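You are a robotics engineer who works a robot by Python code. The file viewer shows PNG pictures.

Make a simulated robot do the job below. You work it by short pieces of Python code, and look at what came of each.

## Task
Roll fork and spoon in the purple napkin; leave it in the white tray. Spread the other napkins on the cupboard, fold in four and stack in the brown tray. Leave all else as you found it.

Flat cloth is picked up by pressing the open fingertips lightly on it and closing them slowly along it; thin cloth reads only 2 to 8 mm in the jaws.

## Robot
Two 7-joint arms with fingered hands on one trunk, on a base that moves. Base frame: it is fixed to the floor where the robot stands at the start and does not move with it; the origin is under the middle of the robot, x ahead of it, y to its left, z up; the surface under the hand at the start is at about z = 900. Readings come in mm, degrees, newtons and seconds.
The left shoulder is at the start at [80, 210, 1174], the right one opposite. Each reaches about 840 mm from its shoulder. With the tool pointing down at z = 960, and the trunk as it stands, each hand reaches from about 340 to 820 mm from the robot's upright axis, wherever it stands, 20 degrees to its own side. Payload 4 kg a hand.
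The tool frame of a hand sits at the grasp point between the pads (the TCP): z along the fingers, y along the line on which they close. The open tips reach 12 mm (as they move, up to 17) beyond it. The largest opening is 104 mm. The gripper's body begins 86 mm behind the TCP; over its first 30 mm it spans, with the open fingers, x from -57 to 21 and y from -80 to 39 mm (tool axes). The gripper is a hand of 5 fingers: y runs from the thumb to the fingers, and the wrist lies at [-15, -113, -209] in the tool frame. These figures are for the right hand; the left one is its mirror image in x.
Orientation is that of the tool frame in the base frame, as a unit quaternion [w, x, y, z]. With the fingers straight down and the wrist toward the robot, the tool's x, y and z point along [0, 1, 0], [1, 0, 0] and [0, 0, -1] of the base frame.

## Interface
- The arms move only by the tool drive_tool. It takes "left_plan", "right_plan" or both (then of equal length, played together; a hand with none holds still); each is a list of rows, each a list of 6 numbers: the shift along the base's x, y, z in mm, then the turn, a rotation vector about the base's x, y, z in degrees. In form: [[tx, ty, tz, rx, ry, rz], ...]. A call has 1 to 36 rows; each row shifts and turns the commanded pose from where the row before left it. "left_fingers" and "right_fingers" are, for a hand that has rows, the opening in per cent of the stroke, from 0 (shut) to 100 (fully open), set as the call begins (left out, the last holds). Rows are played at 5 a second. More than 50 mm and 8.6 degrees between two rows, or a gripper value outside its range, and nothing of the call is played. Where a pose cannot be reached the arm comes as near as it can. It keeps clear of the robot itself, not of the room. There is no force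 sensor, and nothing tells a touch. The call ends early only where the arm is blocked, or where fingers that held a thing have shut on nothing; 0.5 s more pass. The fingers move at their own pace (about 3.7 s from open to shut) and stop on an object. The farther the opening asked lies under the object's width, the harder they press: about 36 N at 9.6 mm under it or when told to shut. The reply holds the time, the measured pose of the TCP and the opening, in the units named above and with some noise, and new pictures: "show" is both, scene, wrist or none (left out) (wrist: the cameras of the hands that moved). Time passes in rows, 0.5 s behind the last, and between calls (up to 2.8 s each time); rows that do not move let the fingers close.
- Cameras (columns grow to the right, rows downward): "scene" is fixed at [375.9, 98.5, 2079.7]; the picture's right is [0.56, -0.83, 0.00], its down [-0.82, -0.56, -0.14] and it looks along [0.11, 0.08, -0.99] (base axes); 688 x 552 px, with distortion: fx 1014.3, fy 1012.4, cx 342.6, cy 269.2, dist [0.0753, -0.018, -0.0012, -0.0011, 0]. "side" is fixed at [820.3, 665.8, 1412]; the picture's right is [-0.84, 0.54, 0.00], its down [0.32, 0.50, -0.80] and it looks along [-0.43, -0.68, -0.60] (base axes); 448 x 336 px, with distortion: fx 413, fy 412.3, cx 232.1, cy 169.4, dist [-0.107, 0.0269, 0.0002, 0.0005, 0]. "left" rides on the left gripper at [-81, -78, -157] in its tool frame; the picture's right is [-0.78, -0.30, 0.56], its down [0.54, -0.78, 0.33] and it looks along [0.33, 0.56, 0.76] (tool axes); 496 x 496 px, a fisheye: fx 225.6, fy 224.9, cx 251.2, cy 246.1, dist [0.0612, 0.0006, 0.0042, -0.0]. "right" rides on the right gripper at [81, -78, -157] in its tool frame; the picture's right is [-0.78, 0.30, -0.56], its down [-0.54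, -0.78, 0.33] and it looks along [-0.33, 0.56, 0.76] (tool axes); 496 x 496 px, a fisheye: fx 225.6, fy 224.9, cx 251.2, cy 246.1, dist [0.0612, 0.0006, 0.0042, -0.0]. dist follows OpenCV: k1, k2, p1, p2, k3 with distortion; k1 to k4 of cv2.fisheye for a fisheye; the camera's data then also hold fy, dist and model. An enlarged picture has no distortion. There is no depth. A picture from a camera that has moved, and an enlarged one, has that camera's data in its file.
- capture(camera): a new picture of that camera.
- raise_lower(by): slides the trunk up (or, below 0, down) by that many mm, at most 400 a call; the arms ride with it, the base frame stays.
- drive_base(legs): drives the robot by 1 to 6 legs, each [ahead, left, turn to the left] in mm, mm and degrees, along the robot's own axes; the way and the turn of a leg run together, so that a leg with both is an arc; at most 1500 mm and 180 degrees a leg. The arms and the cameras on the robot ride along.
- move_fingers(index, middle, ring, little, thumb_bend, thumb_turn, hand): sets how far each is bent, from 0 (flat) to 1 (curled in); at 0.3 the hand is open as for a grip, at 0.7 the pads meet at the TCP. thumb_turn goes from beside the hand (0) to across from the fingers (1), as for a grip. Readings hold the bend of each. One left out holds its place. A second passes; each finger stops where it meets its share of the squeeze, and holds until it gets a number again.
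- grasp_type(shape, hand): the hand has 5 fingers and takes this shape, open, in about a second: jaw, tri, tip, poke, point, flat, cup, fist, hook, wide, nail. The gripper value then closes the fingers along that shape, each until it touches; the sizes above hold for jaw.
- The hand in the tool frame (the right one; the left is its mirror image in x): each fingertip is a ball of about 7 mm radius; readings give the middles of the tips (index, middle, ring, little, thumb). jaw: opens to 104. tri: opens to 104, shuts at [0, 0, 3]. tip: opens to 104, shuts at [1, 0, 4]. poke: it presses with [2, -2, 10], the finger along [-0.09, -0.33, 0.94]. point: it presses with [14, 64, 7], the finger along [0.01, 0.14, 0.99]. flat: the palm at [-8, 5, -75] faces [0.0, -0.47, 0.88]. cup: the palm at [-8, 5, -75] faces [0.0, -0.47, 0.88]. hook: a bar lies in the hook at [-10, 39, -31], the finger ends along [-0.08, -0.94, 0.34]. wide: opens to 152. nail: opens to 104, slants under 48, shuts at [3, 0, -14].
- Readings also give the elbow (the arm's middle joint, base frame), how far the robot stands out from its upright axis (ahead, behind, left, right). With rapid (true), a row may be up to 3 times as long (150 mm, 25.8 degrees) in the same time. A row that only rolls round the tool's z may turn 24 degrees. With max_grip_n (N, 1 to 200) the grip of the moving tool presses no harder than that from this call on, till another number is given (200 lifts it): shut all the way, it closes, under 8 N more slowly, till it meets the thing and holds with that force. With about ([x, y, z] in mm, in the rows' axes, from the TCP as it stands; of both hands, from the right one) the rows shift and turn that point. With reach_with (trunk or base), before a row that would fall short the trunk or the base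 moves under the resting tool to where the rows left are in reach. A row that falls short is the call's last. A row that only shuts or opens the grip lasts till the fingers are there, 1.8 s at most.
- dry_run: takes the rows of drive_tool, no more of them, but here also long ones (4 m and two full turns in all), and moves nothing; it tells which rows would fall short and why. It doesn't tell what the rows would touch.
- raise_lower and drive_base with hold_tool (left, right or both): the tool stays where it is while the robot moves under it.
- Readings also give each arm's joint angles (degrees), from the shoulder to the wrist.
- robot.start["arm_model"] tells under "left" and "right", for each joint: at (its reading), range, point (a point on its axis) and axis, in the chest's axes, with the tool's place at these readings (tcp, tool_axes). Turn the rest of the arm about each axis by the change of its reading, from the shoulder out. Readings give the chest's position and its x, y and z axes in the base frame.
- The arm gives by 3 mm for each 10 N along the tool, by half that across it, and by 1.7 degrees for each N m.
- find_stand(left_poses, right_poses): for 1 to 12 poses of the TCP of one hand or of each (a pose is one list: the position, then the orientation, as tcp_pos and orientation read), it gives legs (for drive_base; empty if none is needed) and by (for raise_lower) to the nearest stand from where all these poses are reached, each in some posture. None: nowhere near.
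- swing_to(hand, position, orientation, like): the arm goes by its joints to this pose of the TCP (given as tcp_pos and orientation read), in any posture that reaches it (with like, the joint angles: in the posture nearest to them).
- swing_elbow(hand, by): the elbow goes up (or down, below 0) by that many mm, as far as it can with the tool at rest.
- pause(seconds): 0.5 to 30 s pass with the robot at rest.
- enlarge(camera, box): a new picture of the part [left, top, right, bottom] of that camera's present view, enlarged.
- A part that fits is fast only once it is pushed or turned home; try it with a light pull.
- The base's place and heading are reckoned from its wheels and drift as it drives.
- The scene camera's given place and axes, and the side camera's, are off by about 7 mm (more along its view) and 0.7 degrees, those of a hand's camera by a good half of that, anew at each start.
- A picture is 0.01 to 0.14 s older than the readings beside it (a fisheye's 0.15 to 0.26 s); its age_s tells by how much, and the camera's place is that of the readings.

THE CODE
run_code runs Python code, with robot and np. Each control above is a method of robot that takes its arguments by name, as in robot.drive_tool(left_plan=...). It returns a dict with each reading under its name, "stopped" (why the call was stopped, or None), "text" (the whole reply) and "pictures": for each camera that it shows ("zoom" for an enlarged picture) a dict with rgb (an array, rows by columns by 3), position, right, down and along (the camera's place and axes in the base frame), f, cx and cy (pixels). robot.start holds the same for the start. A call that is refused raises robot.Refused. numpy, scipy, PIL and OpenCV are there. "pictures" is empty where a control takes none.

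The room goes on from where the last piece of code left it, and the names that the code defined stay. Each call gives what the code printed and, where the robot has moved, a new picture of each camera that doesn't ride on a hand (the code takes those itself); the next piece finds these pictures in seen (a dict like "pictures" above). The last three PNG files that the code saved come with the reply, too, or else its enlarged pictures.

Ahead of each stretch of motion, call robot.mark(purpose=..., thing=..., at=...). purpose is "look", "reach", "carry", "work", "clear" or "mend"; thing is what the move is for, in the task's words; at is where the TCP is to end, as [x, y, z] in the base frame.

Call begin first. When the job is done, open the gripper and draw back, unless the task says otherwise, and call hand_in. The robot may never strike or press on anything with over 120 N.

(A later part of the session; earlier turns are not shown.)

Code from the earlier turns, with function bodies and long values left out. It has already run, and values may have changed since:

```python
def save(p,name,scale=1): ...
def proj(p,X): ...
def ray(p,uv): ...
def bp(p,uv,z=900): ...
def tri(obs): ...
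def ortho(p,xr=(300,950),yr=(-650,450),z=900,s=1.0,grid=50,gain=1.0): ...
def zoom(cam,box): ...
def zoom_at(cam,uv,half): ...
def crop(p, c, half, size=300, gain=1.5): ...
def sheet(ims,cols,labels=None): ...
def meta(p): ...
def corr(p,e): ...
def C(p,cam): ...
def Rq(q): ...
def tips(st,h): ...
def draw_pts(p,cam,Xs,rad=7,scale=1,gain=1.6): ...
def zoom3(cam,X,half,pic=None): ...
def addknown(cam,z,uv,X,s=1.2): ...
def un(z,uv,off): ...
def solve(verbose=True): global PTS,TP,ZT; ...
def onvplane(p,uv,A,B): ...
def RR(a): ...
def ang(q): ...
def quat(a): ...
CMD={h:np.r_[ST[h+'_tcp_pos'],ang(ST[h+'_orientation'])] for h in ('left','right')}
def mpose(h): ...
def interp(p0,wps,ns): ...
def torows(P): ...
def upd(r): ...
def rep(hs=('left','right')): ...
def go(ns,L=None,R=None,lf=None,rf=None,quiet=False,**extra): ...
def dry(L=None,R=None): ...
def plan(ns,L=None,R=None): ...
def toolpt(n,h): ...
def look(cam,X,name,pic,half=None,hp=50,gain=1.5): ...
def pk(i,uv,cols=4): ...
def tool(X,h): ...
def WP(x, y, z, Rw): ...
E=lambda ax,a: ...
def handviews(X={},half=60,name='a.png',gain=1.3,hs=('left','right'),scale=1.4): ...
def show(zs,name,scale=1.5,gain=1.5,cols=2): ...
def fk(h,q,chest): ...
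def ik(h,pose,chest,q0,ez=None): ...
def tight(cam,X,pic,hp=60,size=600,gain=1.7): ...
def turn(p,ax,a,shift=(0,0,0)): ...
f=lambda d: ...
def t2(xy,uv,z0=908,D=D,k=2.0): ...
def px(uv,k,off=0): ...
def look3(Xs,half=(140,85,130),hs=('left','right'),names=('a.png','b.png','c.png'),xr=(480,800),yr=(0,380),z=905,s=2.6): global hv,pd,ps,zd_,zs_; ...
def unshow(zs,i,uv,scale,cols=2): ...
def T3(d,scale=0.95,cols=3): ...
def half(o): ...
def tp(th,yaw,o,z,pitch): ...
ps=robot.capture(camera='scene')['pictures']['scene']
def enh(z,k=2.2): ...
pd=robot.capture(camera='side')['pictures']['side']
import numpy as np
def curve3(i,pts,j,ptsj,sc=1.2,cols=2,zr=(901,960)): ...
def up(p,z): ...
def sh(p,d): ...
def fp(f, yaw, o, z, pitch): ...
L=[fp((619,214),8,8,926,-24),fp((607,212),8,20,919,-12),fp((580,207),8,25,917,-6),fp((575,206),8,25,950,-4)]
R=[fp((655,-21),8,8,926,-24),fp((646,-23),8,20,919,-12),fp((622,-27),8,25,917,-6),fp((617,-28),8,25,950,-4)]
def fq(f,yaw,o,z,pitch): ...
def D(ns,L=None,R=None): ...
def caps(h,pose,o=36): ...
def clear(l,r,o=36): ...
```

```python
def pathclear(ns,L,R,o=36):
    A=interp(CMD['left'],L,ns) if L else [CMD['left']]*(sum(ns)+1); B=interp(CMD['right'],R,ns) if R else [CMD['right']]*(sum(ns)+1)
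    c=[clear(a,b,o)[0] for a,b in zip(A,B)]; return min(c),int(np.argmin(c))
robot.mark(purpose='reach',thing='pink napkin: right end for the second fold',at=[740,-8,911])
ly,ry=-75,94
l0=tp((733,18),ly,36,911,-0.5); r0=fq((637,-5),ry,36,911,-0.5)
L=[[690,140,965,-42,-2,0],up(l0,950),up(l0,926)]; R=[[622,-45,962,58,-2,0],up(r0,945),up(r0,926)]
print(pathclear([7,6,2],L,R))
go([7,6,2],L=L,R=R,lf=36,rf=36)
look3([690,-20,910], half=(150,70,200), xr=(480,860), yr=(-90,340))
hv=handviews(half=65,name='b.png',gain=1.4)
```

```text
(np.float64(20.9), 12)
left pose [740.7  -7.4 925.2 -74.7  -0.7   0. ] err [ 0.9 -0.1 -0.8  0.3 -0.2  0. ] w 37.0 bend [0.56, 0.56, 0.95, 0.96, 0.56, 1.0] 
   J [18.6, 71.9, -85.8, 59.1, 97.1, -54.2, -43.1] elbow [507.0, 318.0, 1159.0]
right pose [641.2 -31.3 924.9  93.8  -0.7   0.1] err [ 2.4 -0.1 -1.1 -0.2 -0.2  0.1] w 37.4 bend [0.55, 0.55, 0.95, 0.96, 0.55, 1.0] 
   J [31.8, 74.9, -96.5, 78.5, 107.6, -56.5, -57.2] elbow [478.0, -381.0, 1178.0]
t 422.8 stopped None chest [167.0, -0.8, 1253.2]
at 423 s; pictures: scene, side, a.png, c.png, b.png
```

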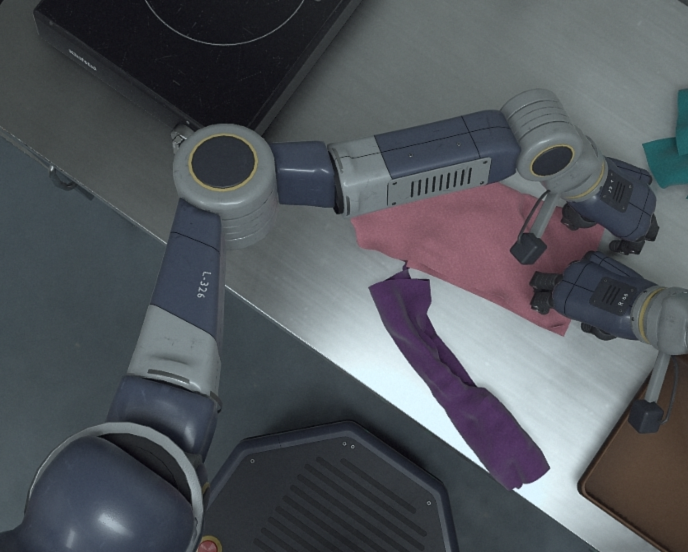

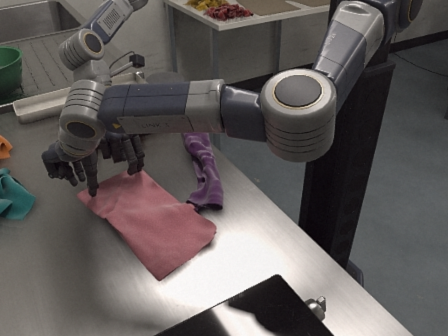

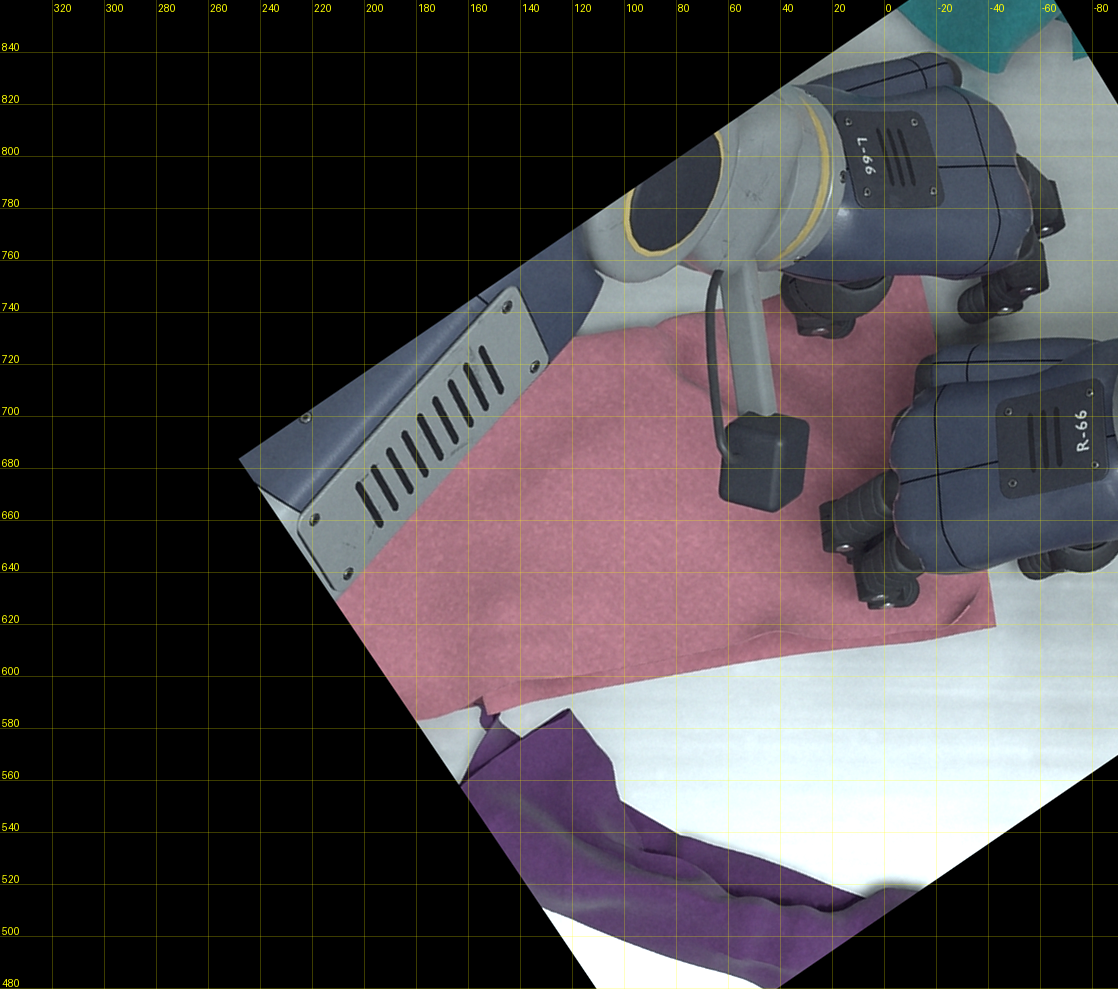

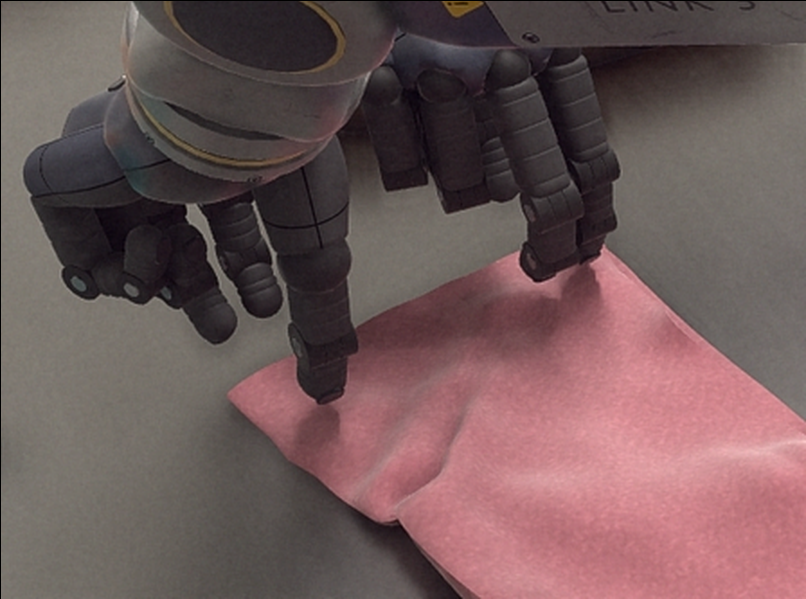

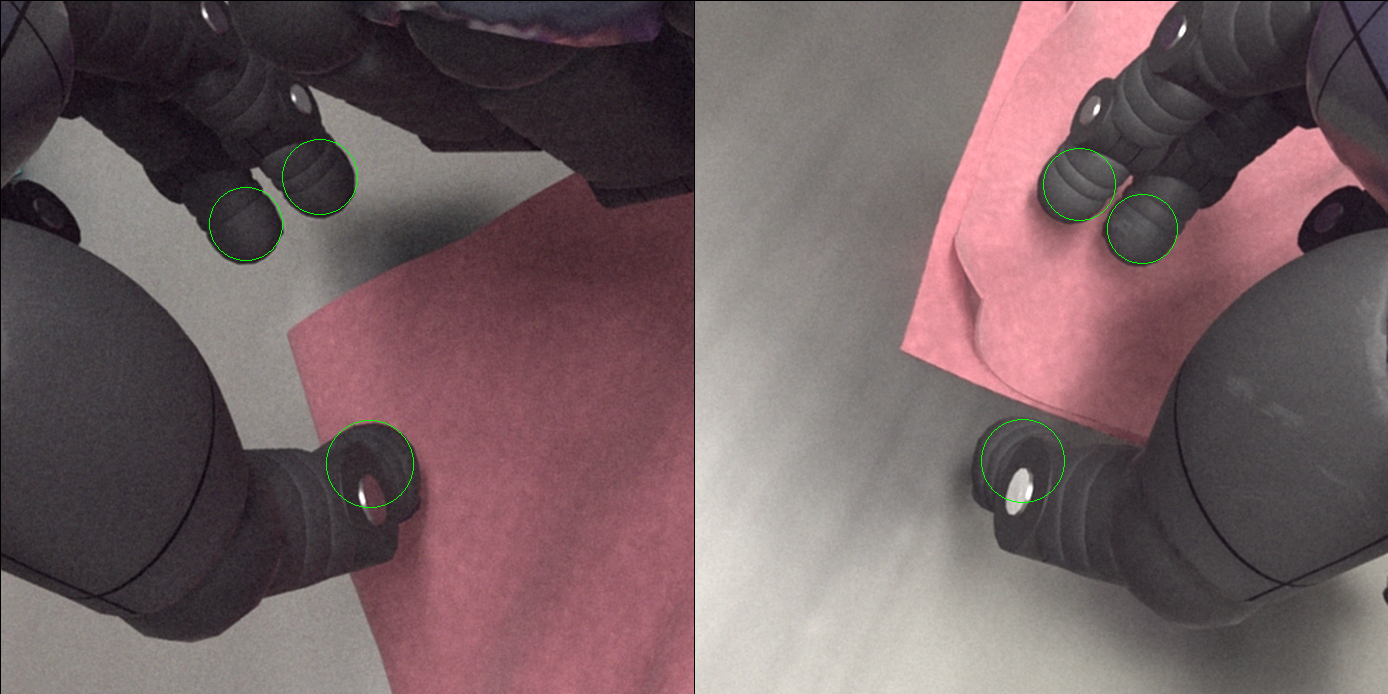

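```python
lt=(733,18); rfp=(638,-5)
go([2,1],L=[tp(lt,ly,36,914,1),tp(lt,ly,36,910.2,1)],R=[fq(rfp,ry,36,914,-2),fq(rfp,ry,36,910.2,-2)],quiet=True)
go([5],L=[tp(lt,ly,12,910.4,1)],R=[fq(rfp,ry,12,910.4,-2)],lf=12,rf=12,max_grip_n=8)
l2=tp(lt,ly,3,910.9,0.5); r2=fq(rfp,ry,3,910.9,-1)
go([3,2],L=[l2,l2],R=[r2,r2],lf=0,rf=0,max_grip_n=8)
robot.mark(purpose='work',thing='pink napkin: second fold, right end onto left end',at=[695,228,928])
go([2,3],L=[sh(up(l2,923),(0,2)),[732,26,952,ly,0,0]],R=[sh(up(r2,923),(0,2)),[634,3,952,ry,0,0]])
look3([690,10,925], half=(150,70,200), xr=(480,860), yr=(-90,340))
hv=handviews(half=85,name='b.png',gain=1.4)
```

```text
left pose [737.2   3.3 911.  -74.7   0.8  -0. ] err [ 0.6 -1.4  0.6  0.3 -0.2 -0. ] w 12.6 bend [0.69, 0.69, 1.0, 1.0, 0.66, 1.0] 
   J [19.5, 71.3, -87.6, 59.0, 97.0, -53.7, -43.9] elbow [505.0, 322.0, 1157.0]
right pose [641.2 -19.6 911.3  93.7  -2.2   0. ] err [ 2.2 -0.9  0.9 -0.3 -0.2  0. ] w 14.8 bend [0.7, 0.7, 1.0, 1.0, 0.65, 1.0] 
   J [30.4, 72.8, -97.1, 76.6, 107.9, -54.5, -58.9] elbow [480.0, -374.1, 1167.0]
t 425.2 stopped None chest [166.3, -0.9, 1253.6]
left pose [735.9   8.  911.5 -74.7   0.2   0.1] err [ 0.6 -1.2  0.6  0.3 -0.3  0.1] w 8.5 bend [0.69, 0.69, 1.0, 1.0, 0.67, 1.0] 
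   J [20.8, 70.9, -87.4, 60.0, 96.9, -53.6, -44.3] elbow [501.0, 328.0, 1154.0]
right pose [640.7 -14.8 911.6  93.7  -1.4  -0. ] err [ 2.1 -0.8  0.7 -0.3 -0.4 -0. ] w 8.9 bend [0.7, 0.71, 1.0, 1.0, 0.67, 1.0] 
   J [29.3, 73.3, -97.3, 76.6, 107.2, -54.2, -57.4] elbow [483.0, -370.0, 1170.0]
t 426.5 stopped None chest [166.1, -1.0, 1253.6]
left pose [732.4  26.  950.9 -74.7   0.   -0.3] err [ 0.4  0.  -1.1  0.3  0.  -0.3] w 7.8 bend [0.69, 0.69, 1.0, 1.0, 0.68, 1.0] 
   J [24.8, 74.9, -86.6, 65.0, 98.8, -57.2, -42.2] elbow [498.0, 348.0, 1174.0]
right pose [635.9   3.  950.8  93.7  -0.4   0.2] err [ 1.9  0.  -1.2 -0.3 -0.4  0.2] w 8.1 bend [0.7, 0.71, 1.0, 1.0, 0.67, 1.0] 
   J [26.9, 78.9, -96.0, 79.8, 108.2, -55.3, -50.4] elbow [496.0, -363.0, 1198.0]
t 428.1 stopped None chest [166.9, -0.6, 1253.8]
at 428 s; pictures: scene, side, a.png, c.png, b.png
```

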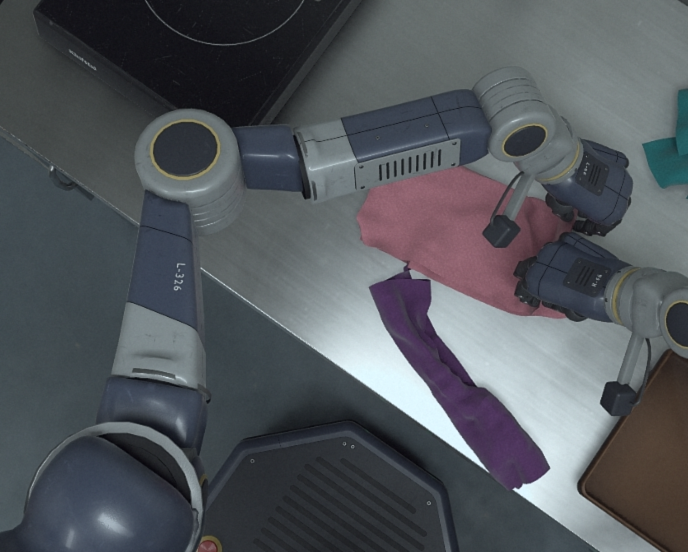

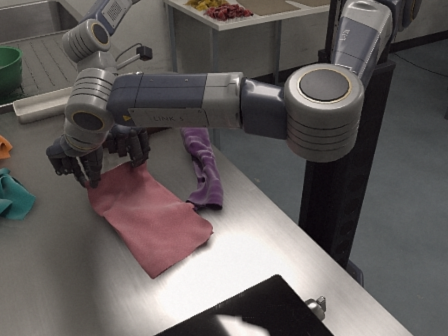

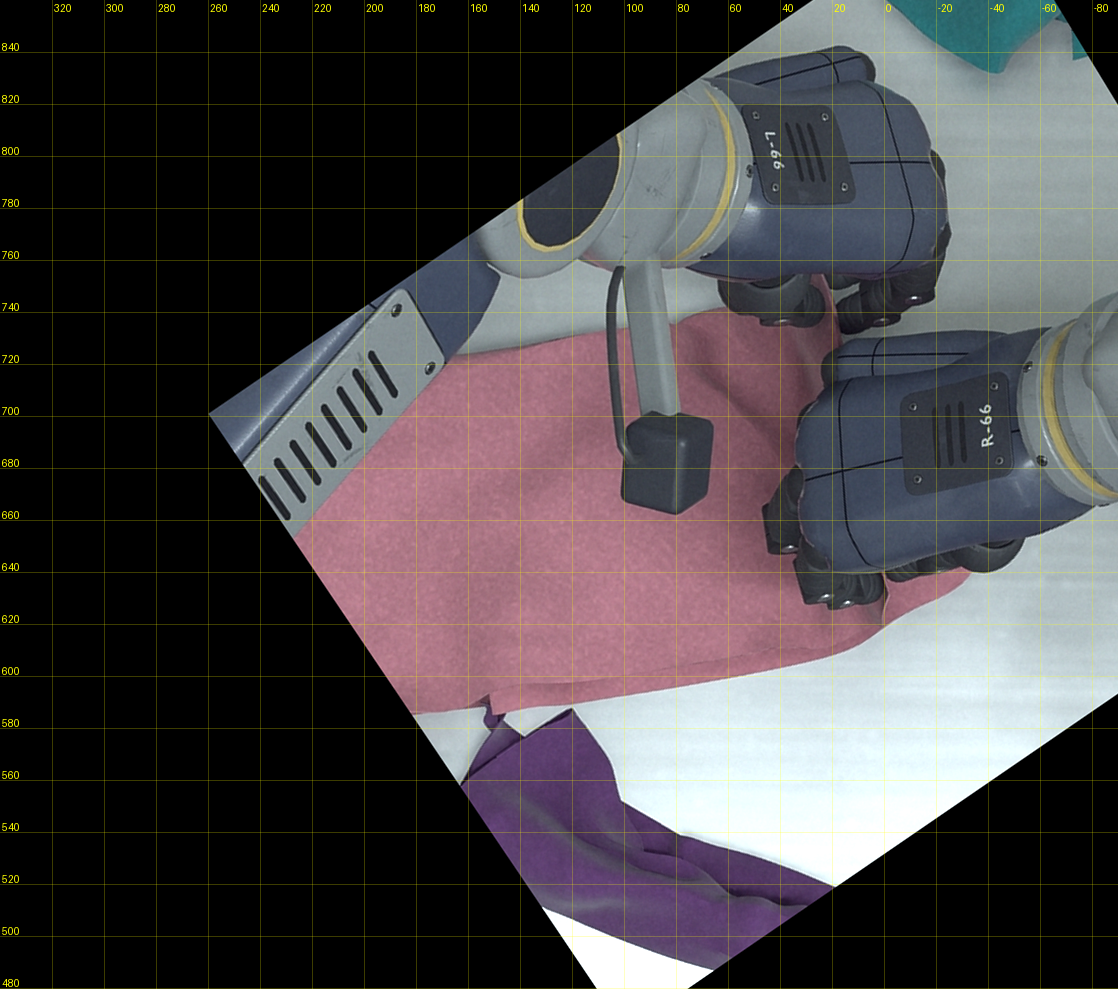

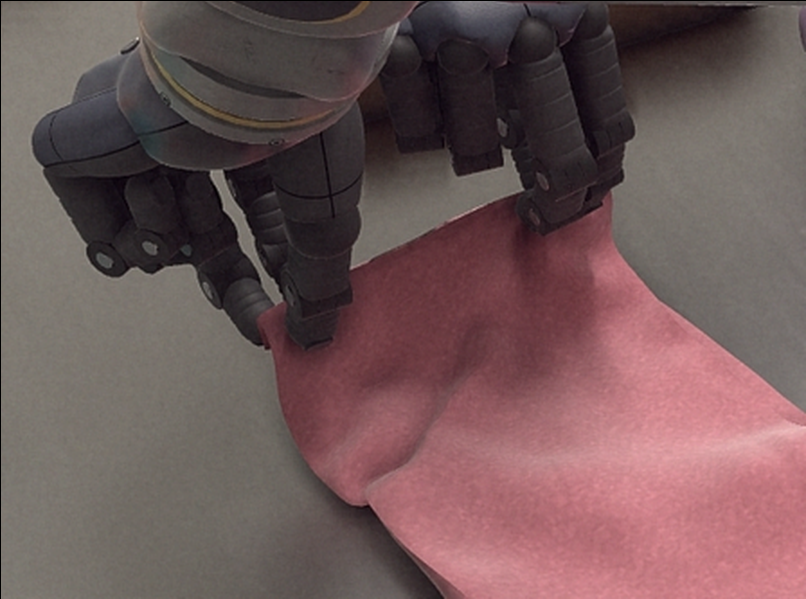

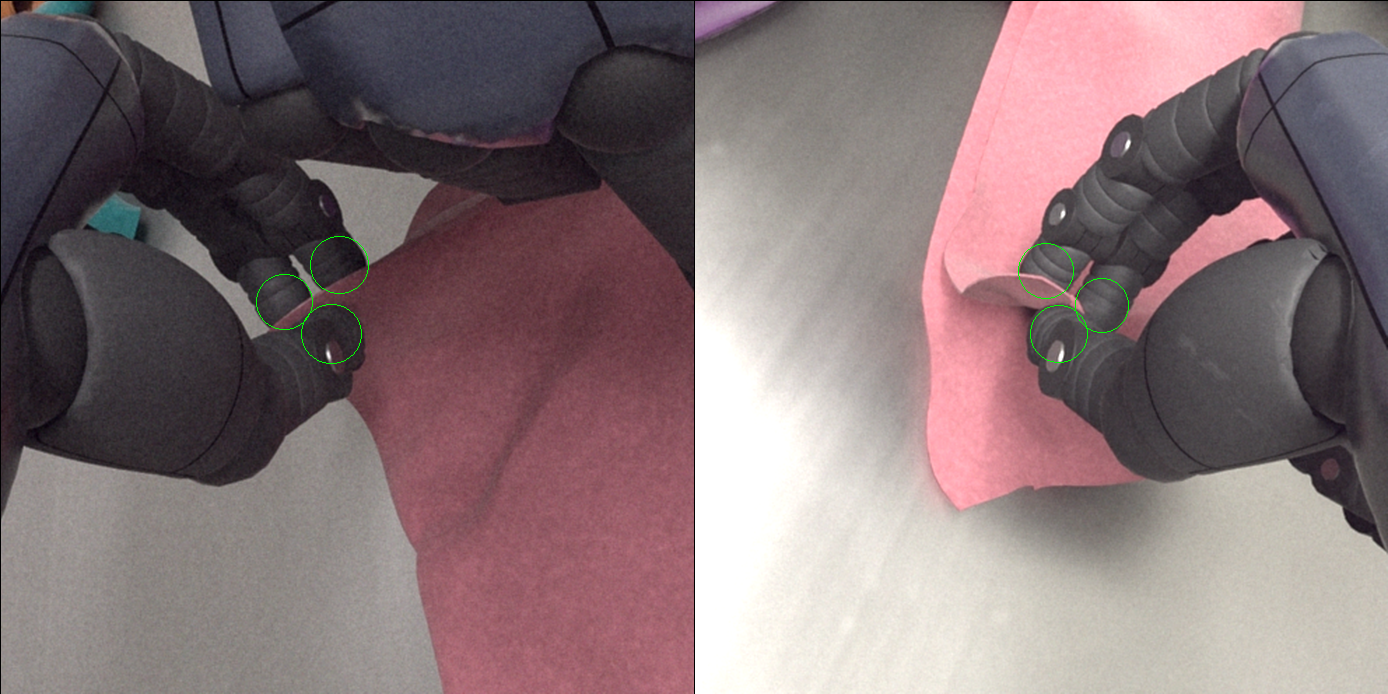

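```python
pl,pr=hv['left_full'],hv['right_full']
XK=[650,-20,918]
zs=[zoom3('right',XK,60,pr),zoom3('left',XK,45,pl),zoom3('scene',XK,50,ps),zoom3('side',XK,35,pd)]
cs=[C(z,c) for z,c in zip(zs,['right','left','scene','side'])]
show([enh(z,1.6) for z in zs],'a.png',1.2,1.3,2)
```

```text
at 428 s; pictures: a.png
```

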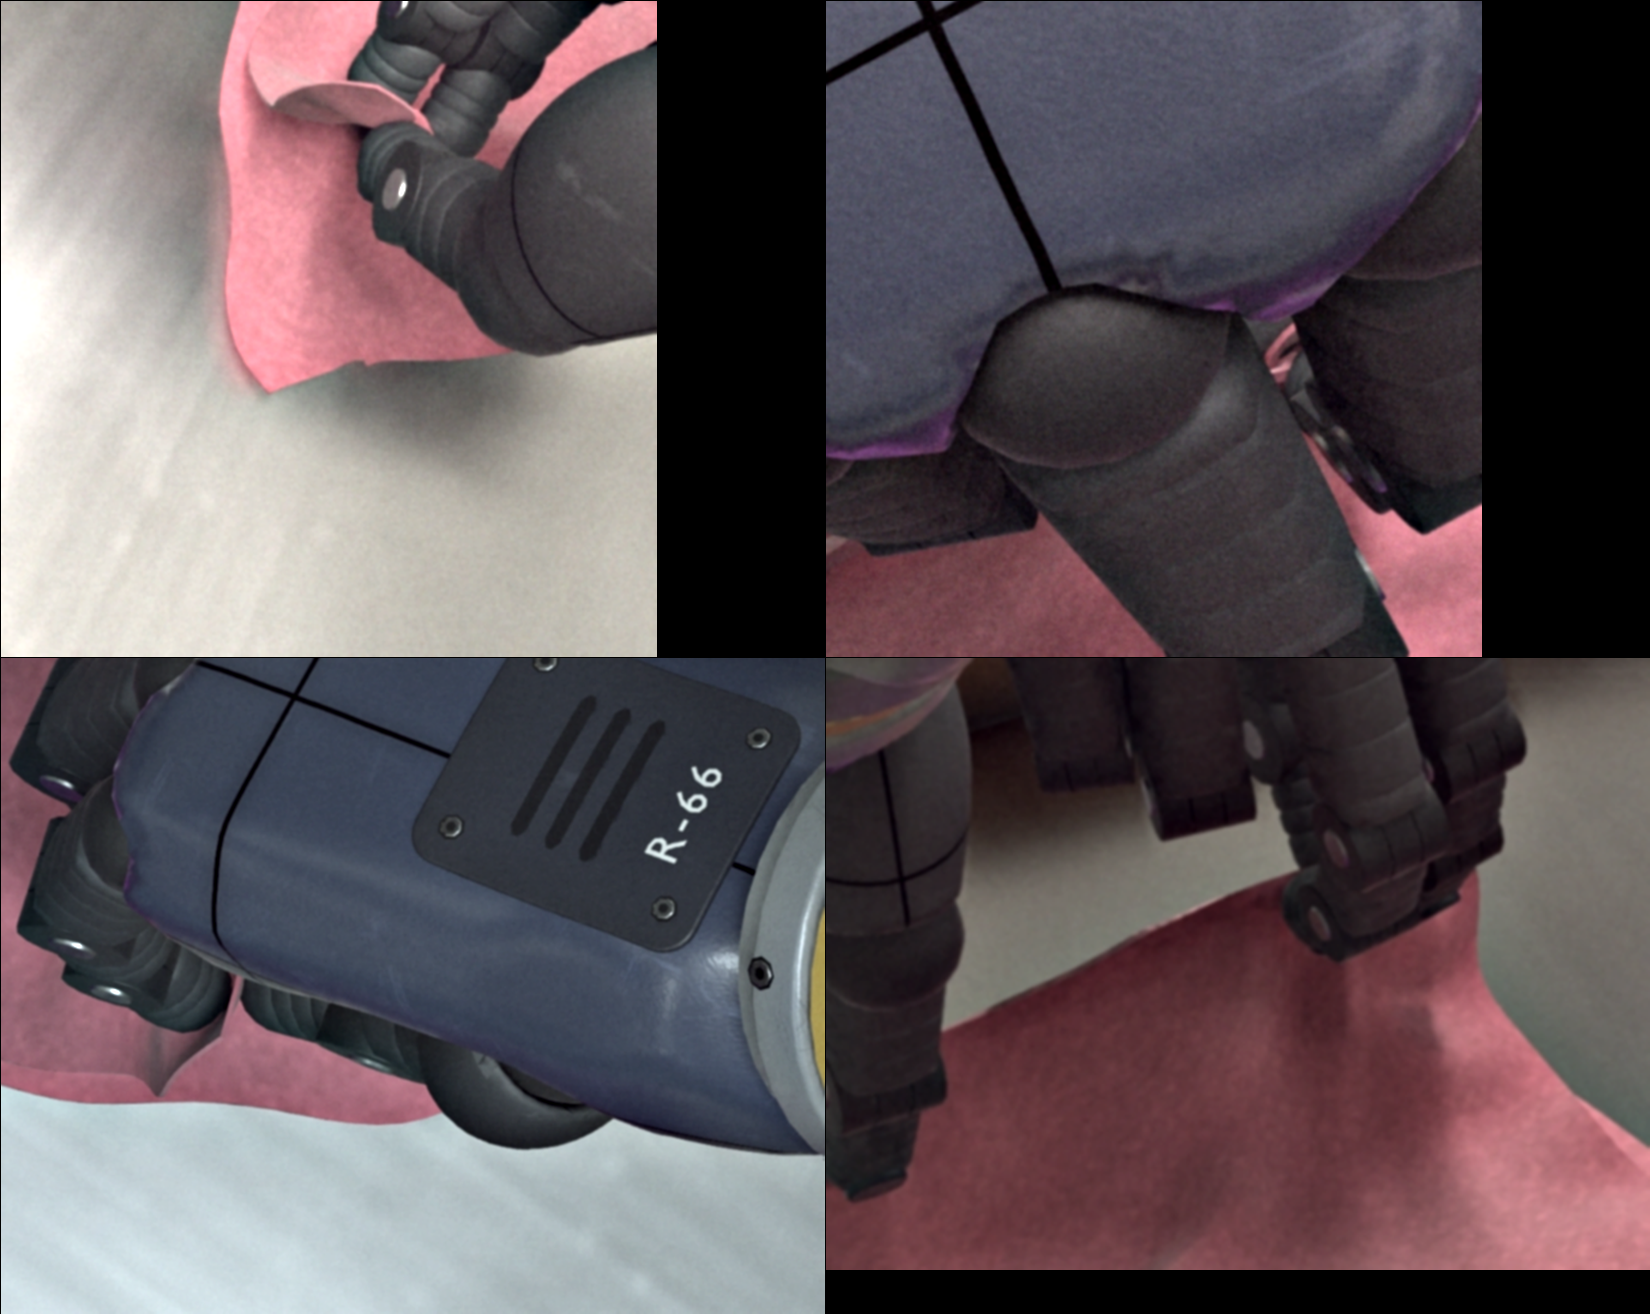

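```python
for p,zz in [((270,392),(902,906,910)),((365,362),(904,910,916,922)),((510,353),(910,920,930))]:
    print(p,[np.round(bp(cs[0],unshow(zs,0,p,1.2,2),z),1).tolist() for z in zz])
curve3(2,[(440,1113),(380,1124),(300,1115),(200,1102),(100,1102)],0,[(270,392),(240,360),(225,310),(229,230),(221,130),(225,60),(240,0)])
print(np.round(bp(C(pl,'left'),proj(C(pl,'left'),np.array([690,-10,925.])),925),1))
z2=zoom3('left',[700,0,930],50,pl); im=draw_pts(z2,'left',np.array([[690,-12,925.],[670,-20,915],[710,0,935]]),scale=1.5,gain=1.8); im.save('a.png')
```

```text
(270, 392) [[651.3, -39.2, 902.0], [649.5, -40.1, 906.0], [647.7, -40.9, 910.0]]
(365, 362) [[668.3, -24.8, 904.0], [665.1, -26.6, 910.0], [661.9, -28.3, 916.0], [658.7, -30.0, 922.0]]
(510, 353) [[699.5, -8.1, 910.0], [692.4, -11.8, 920.0], [685.4, -15.5, 930.0]]
(440, 1113) [640.8 -34.2 901. ] 1.7
(380, 1124) [634.6 -27.9 901. ] 1.2
(300, 1115) [629.2 -17.8 901.2] 0.1
(200, 1102) [622.8  -5.  901. ] 4.3
(100, 1102) [614.7   6.9 901. ] 1.9
[690. -10. 925.]
at 428 s; pictures: a.png
```

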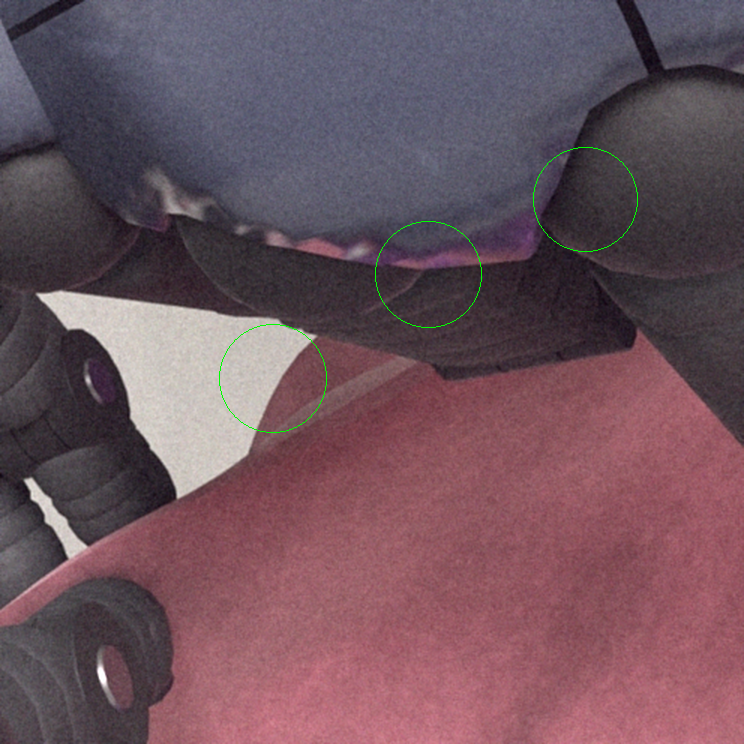

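```python
for lp in ([732,26,952,-75,0,0],[734,30,958,-60,0,0],[734,30,958,-60,0,-12],[734,30,958,-60,0,12],[730,50,975,-60,0,0],[730,50,975,-75,0,0]):
    print(lp,[(yw,clear(lp,fq(f,yw,36,911,-2),25)[0]) for f,yw in [((660,2),94),((655,0),105),((652,-3),115),((668,4),80)]])
```

```text
[732, 26, 952, -75, 0, 0] [(94, np.float64(5.4)), (105, np.float64(7.1)), (115, np.float64(5.6)), (80, np.float64(-0.7))]
[734, 30, 958, -60, 0, 0] [(94, np.float64(13.6)), (105, np.float64(19.6)), (115, np.float64(18.3)), (80, np.float64(7.9))]
[734, 30, 958, -60, 0, -12] [(94, np.float64(12.9)), (105, np.float64(18.7)), (115, np.float64(20.3)), (80, np.float64(7.1))]
[734, 30, 958, -60, 0, 12] [(94, np.float64(5.8)), (105, np.float64(3.8)), (115, np.float64(1.2)), (80, np.float64(2.7))]
[730, 50, 975, -60, 0, 0] [(94, np.float64(17.0)), (105, np.float64(19.1)), (115, np.float64(21.7)), (80, np.float64(16.0))]
[730, 50, 975, -75, 0, 0] [(94, np.float64(7.1)), (105, np.float64(9.4)), (115, np.float64(10.8)), (80, np.float64(5.9))]
at 428 s; pictures: none, as the robot has not moved
```

```python
robot.mark(purpose='mend',thing='pink napkin: take both layers at the near corner',at=[660,-20,911])
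go([3],L=[[733,27,954,-66,0,0]],R=[[642,-12,926,98,0,0]],quiet=True)
go([4,4],L=[[734,28,956,-60,0,0],[734,28,956,-60,0,0]],R=[[648,-24,932,101,-1,0],fq((654,-1),105,38,934,-2)],rf=38)
look3([690,10,925], half=(150,70,200), xr=(480,860), yr=(-90,340))
hv=handviews(half=75,name='b.png',gain=1.4)
```

```text
left pose [735.   28.4 955.1 -60.   -0.2  -0.2] err [ 1.   0.4 -0.9  0.  -0.2 -0.2] w 5.2 bend [0.69, 0.7, 1.0, 1.0, 0.68, 1.0] 
   J [27.9, 77.2, -91.2, 72.9, 89.5, -49.2, -18.9] elbow [493.0, 363.0, 1187.0]
right pose [662.7 -27.2 933.  104.9  -1.8   0.2] err [ 1.6  0.1 -1.  -0.1  0.2  0.2] w 40.3 bend [0.55, 0.55, 0.95, 0.96, 0.54, 1.0] 
   J [25.1, 75.3, -92.3, 66.0, 114.6, -67.0, -73.3] elbow [496.0, -353.0, 1178.0]
t 431.1 stopped None chest [167.1, -0.5, 1253.1]
at 431 s; pictures: scene, side, a.png, c.png, b.png
```

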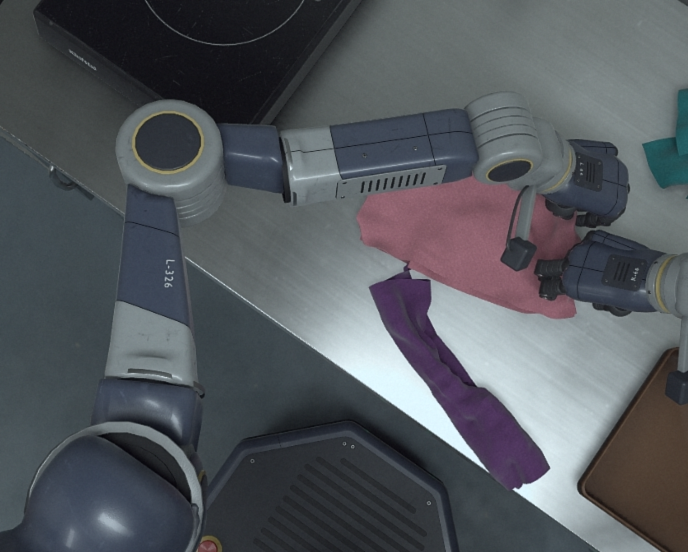

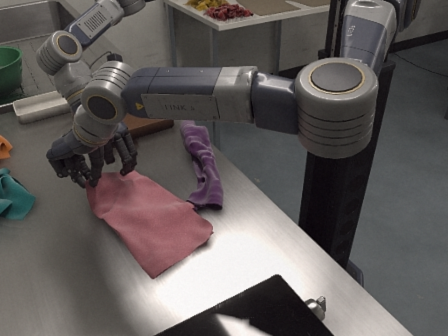

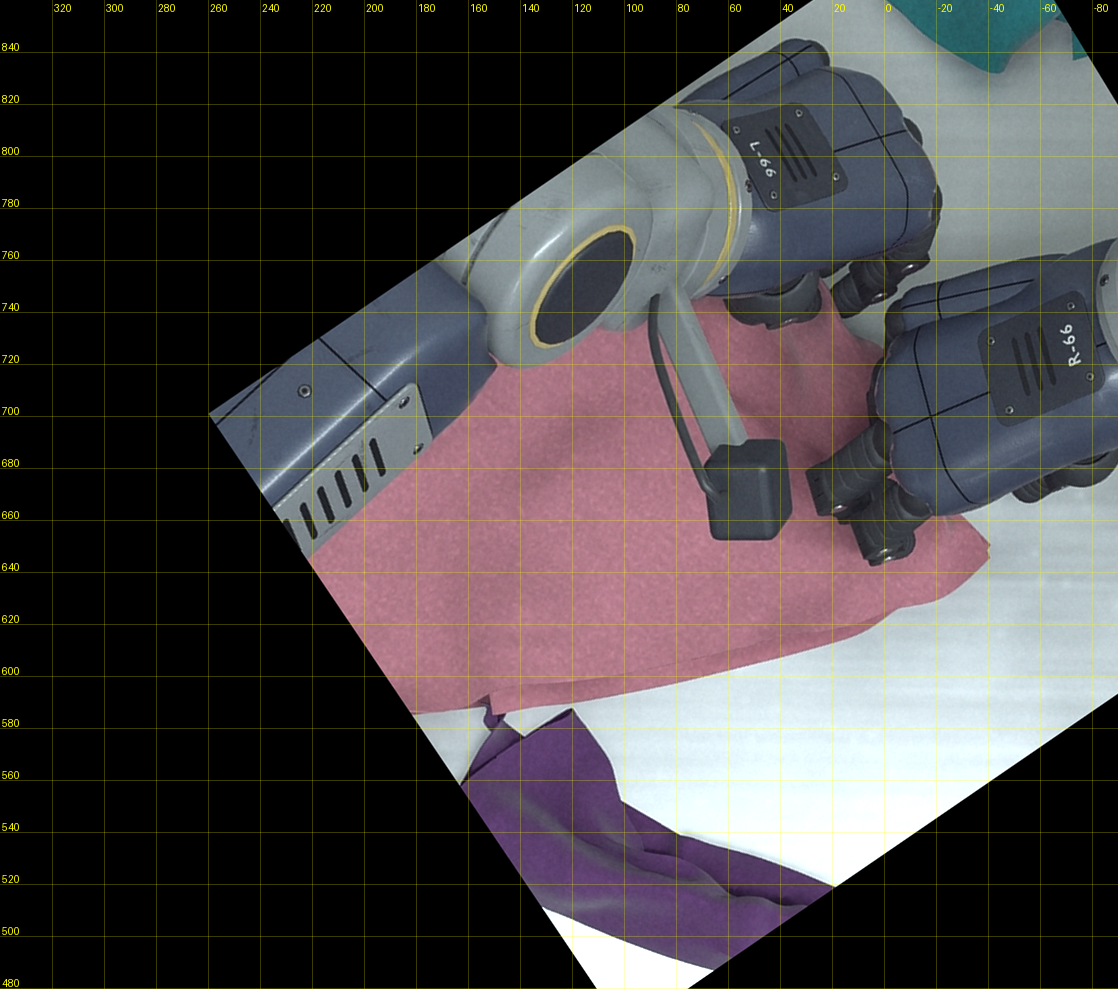

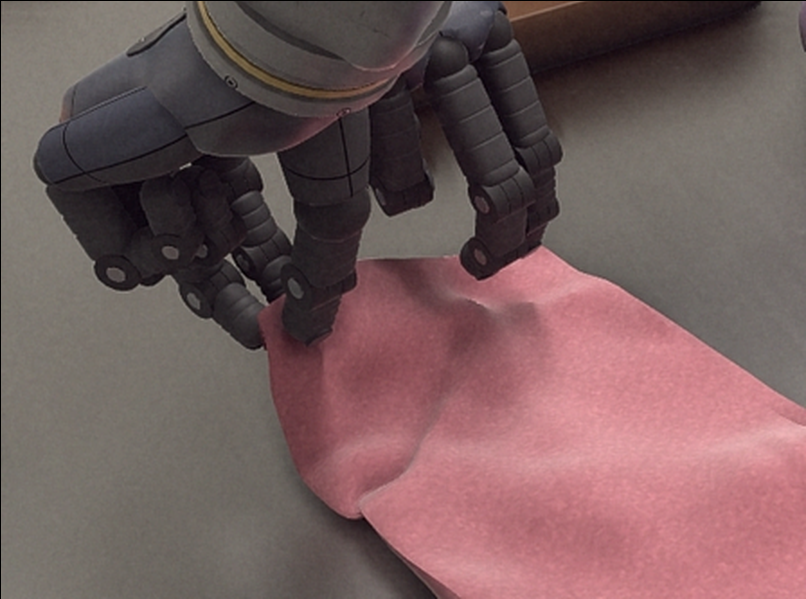

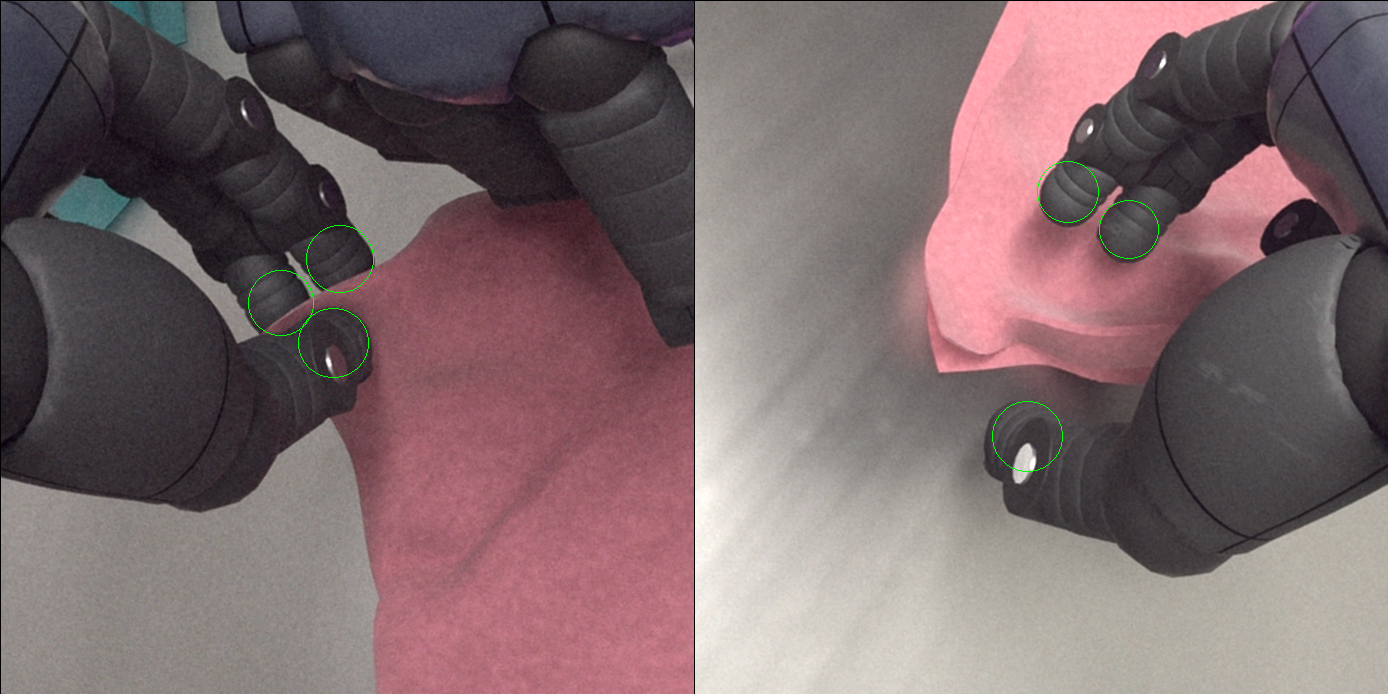

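```python
f=(656,1); yw=105
print(clear(CMD['left'],fq(f,yw,20,912,-7),20))
go([3,1],R=[fq(f,yw,38,917,-7),fq(f,yw,38,913.4,-7)],quiet=True)
go([5],R=[fq(f,yw,13,911.9,-7)],rf=13,max_grip_n=8)
hv=handviews(half=55,name='a.png',gain=1.4,hs=('right',))
```

```text
(np.float64(16.3), 12, 9)
right pose [662.5 -13.1 911.7 104.9  -7.    0.2] err [ 2.8 -0.3 -0.2 -0.1  0.   0.2] w 11.1 bend [0.7, 0.7, 0.98, 0.99, 0.65, 1.0] 
   J [24.1, 69.9, -90.0, 61.8, 115.8, -66.6, -78.8] elbow [491.0, -345.0, 1150.1]
t 433.7 stopped None chest [166.8, -0.5, 1253.0]
at 434 s; pictures: scene, side, a.png
```

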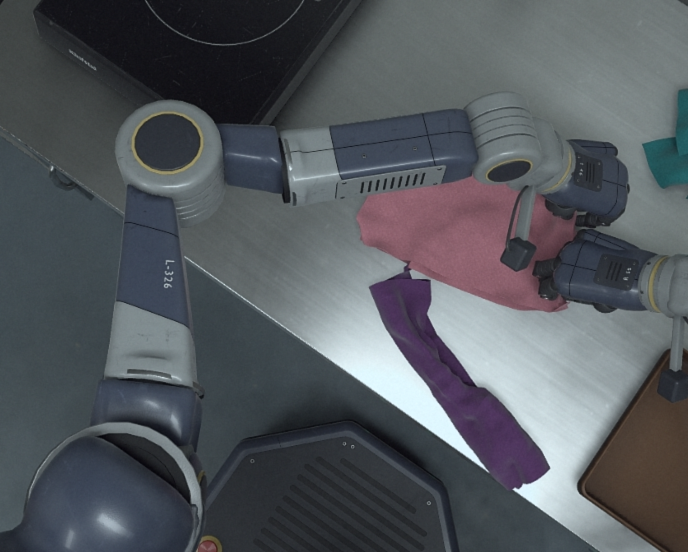

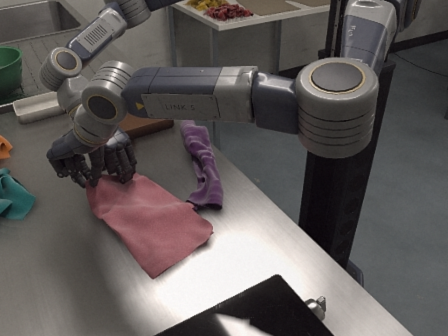

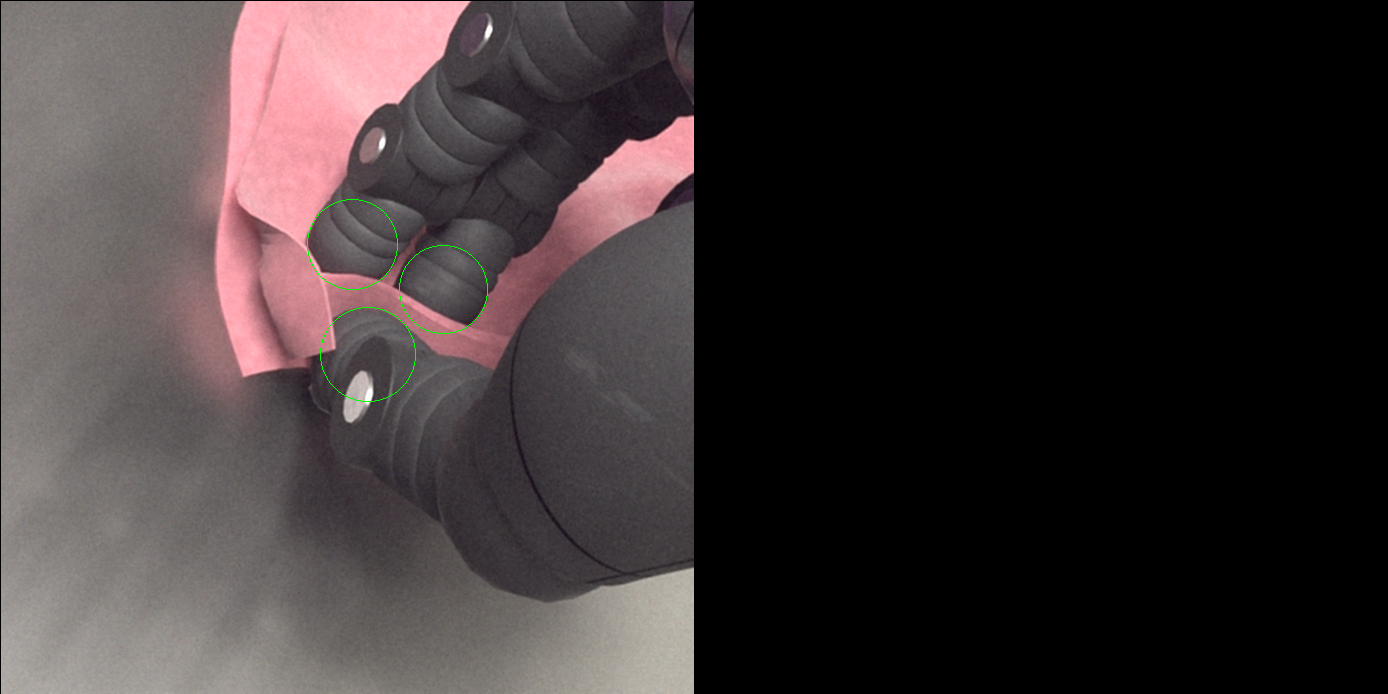

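```python
r2=fq((656,3),yw,3,911.4,-6)
go([3,2],R=[r2,r2],rf=0,max_grip_n=8)
go([2,3],L=[[734,29,957,-62,0,0],[731,36,964,-68,0,0]],R=[sh(up(r2,924),(-2,2)),[648,14,960,100,-2,0]])
look3([690,10,925], half=(150,70,200), xr=(480,860), yr=(-90,340))
hv=handviews(half=75,name='b.png',gain=1.4)
```

```text
right pose [661.4  -6.3 912.3 104.8  -6.2  -0. ] err [ 3.1 -0.5  0.9 -0.2 -0.2 -0. ] w 5.2 bend [0.7, 0.71, 1.0, 1.0, 0.67, 1.0] 
   J [23.2, 70.2, -90.1, 62.3, 115.0, -65.7, -77.4] elbow [494.0, -341.0, 1151.0]
t 435.4 stopped None chest [166.5, -0.8, 1253.1]
left pose [732.   36.  963.3 -67.7  -0.2  -0.2] err [ 1.   0.  -0.7  0.3 -0.2 -0.2] w 5.2 bend [0.69, 0.7, 1.0, 1.0, 0.68, 1.0] 
   J [28.2, 76.6, -87.9, 70.5, 95.1, -54.4, -31.6] elbow [491.0, 364.0, 1182.0]
right pose [650.3  13.9 959.  100.   -2.2   0.2] err [ 2.3 -0.1 -1.  -0.  -0.2  0.2] w 5.2 bend [0.7, 0.71, 1.0, 1.0, 0.67, 1.0] 
   J [22.8, 78.5, -92.7, 72.0, 113.5, -61.1, -60.8] elbow [505.0, -344.0, 1194.0]
t 437.1 stopped None chest [167.0, -0.3, 1252.5]
at 437 s; pictures: scene, side, a.png, c.png, b.png
```

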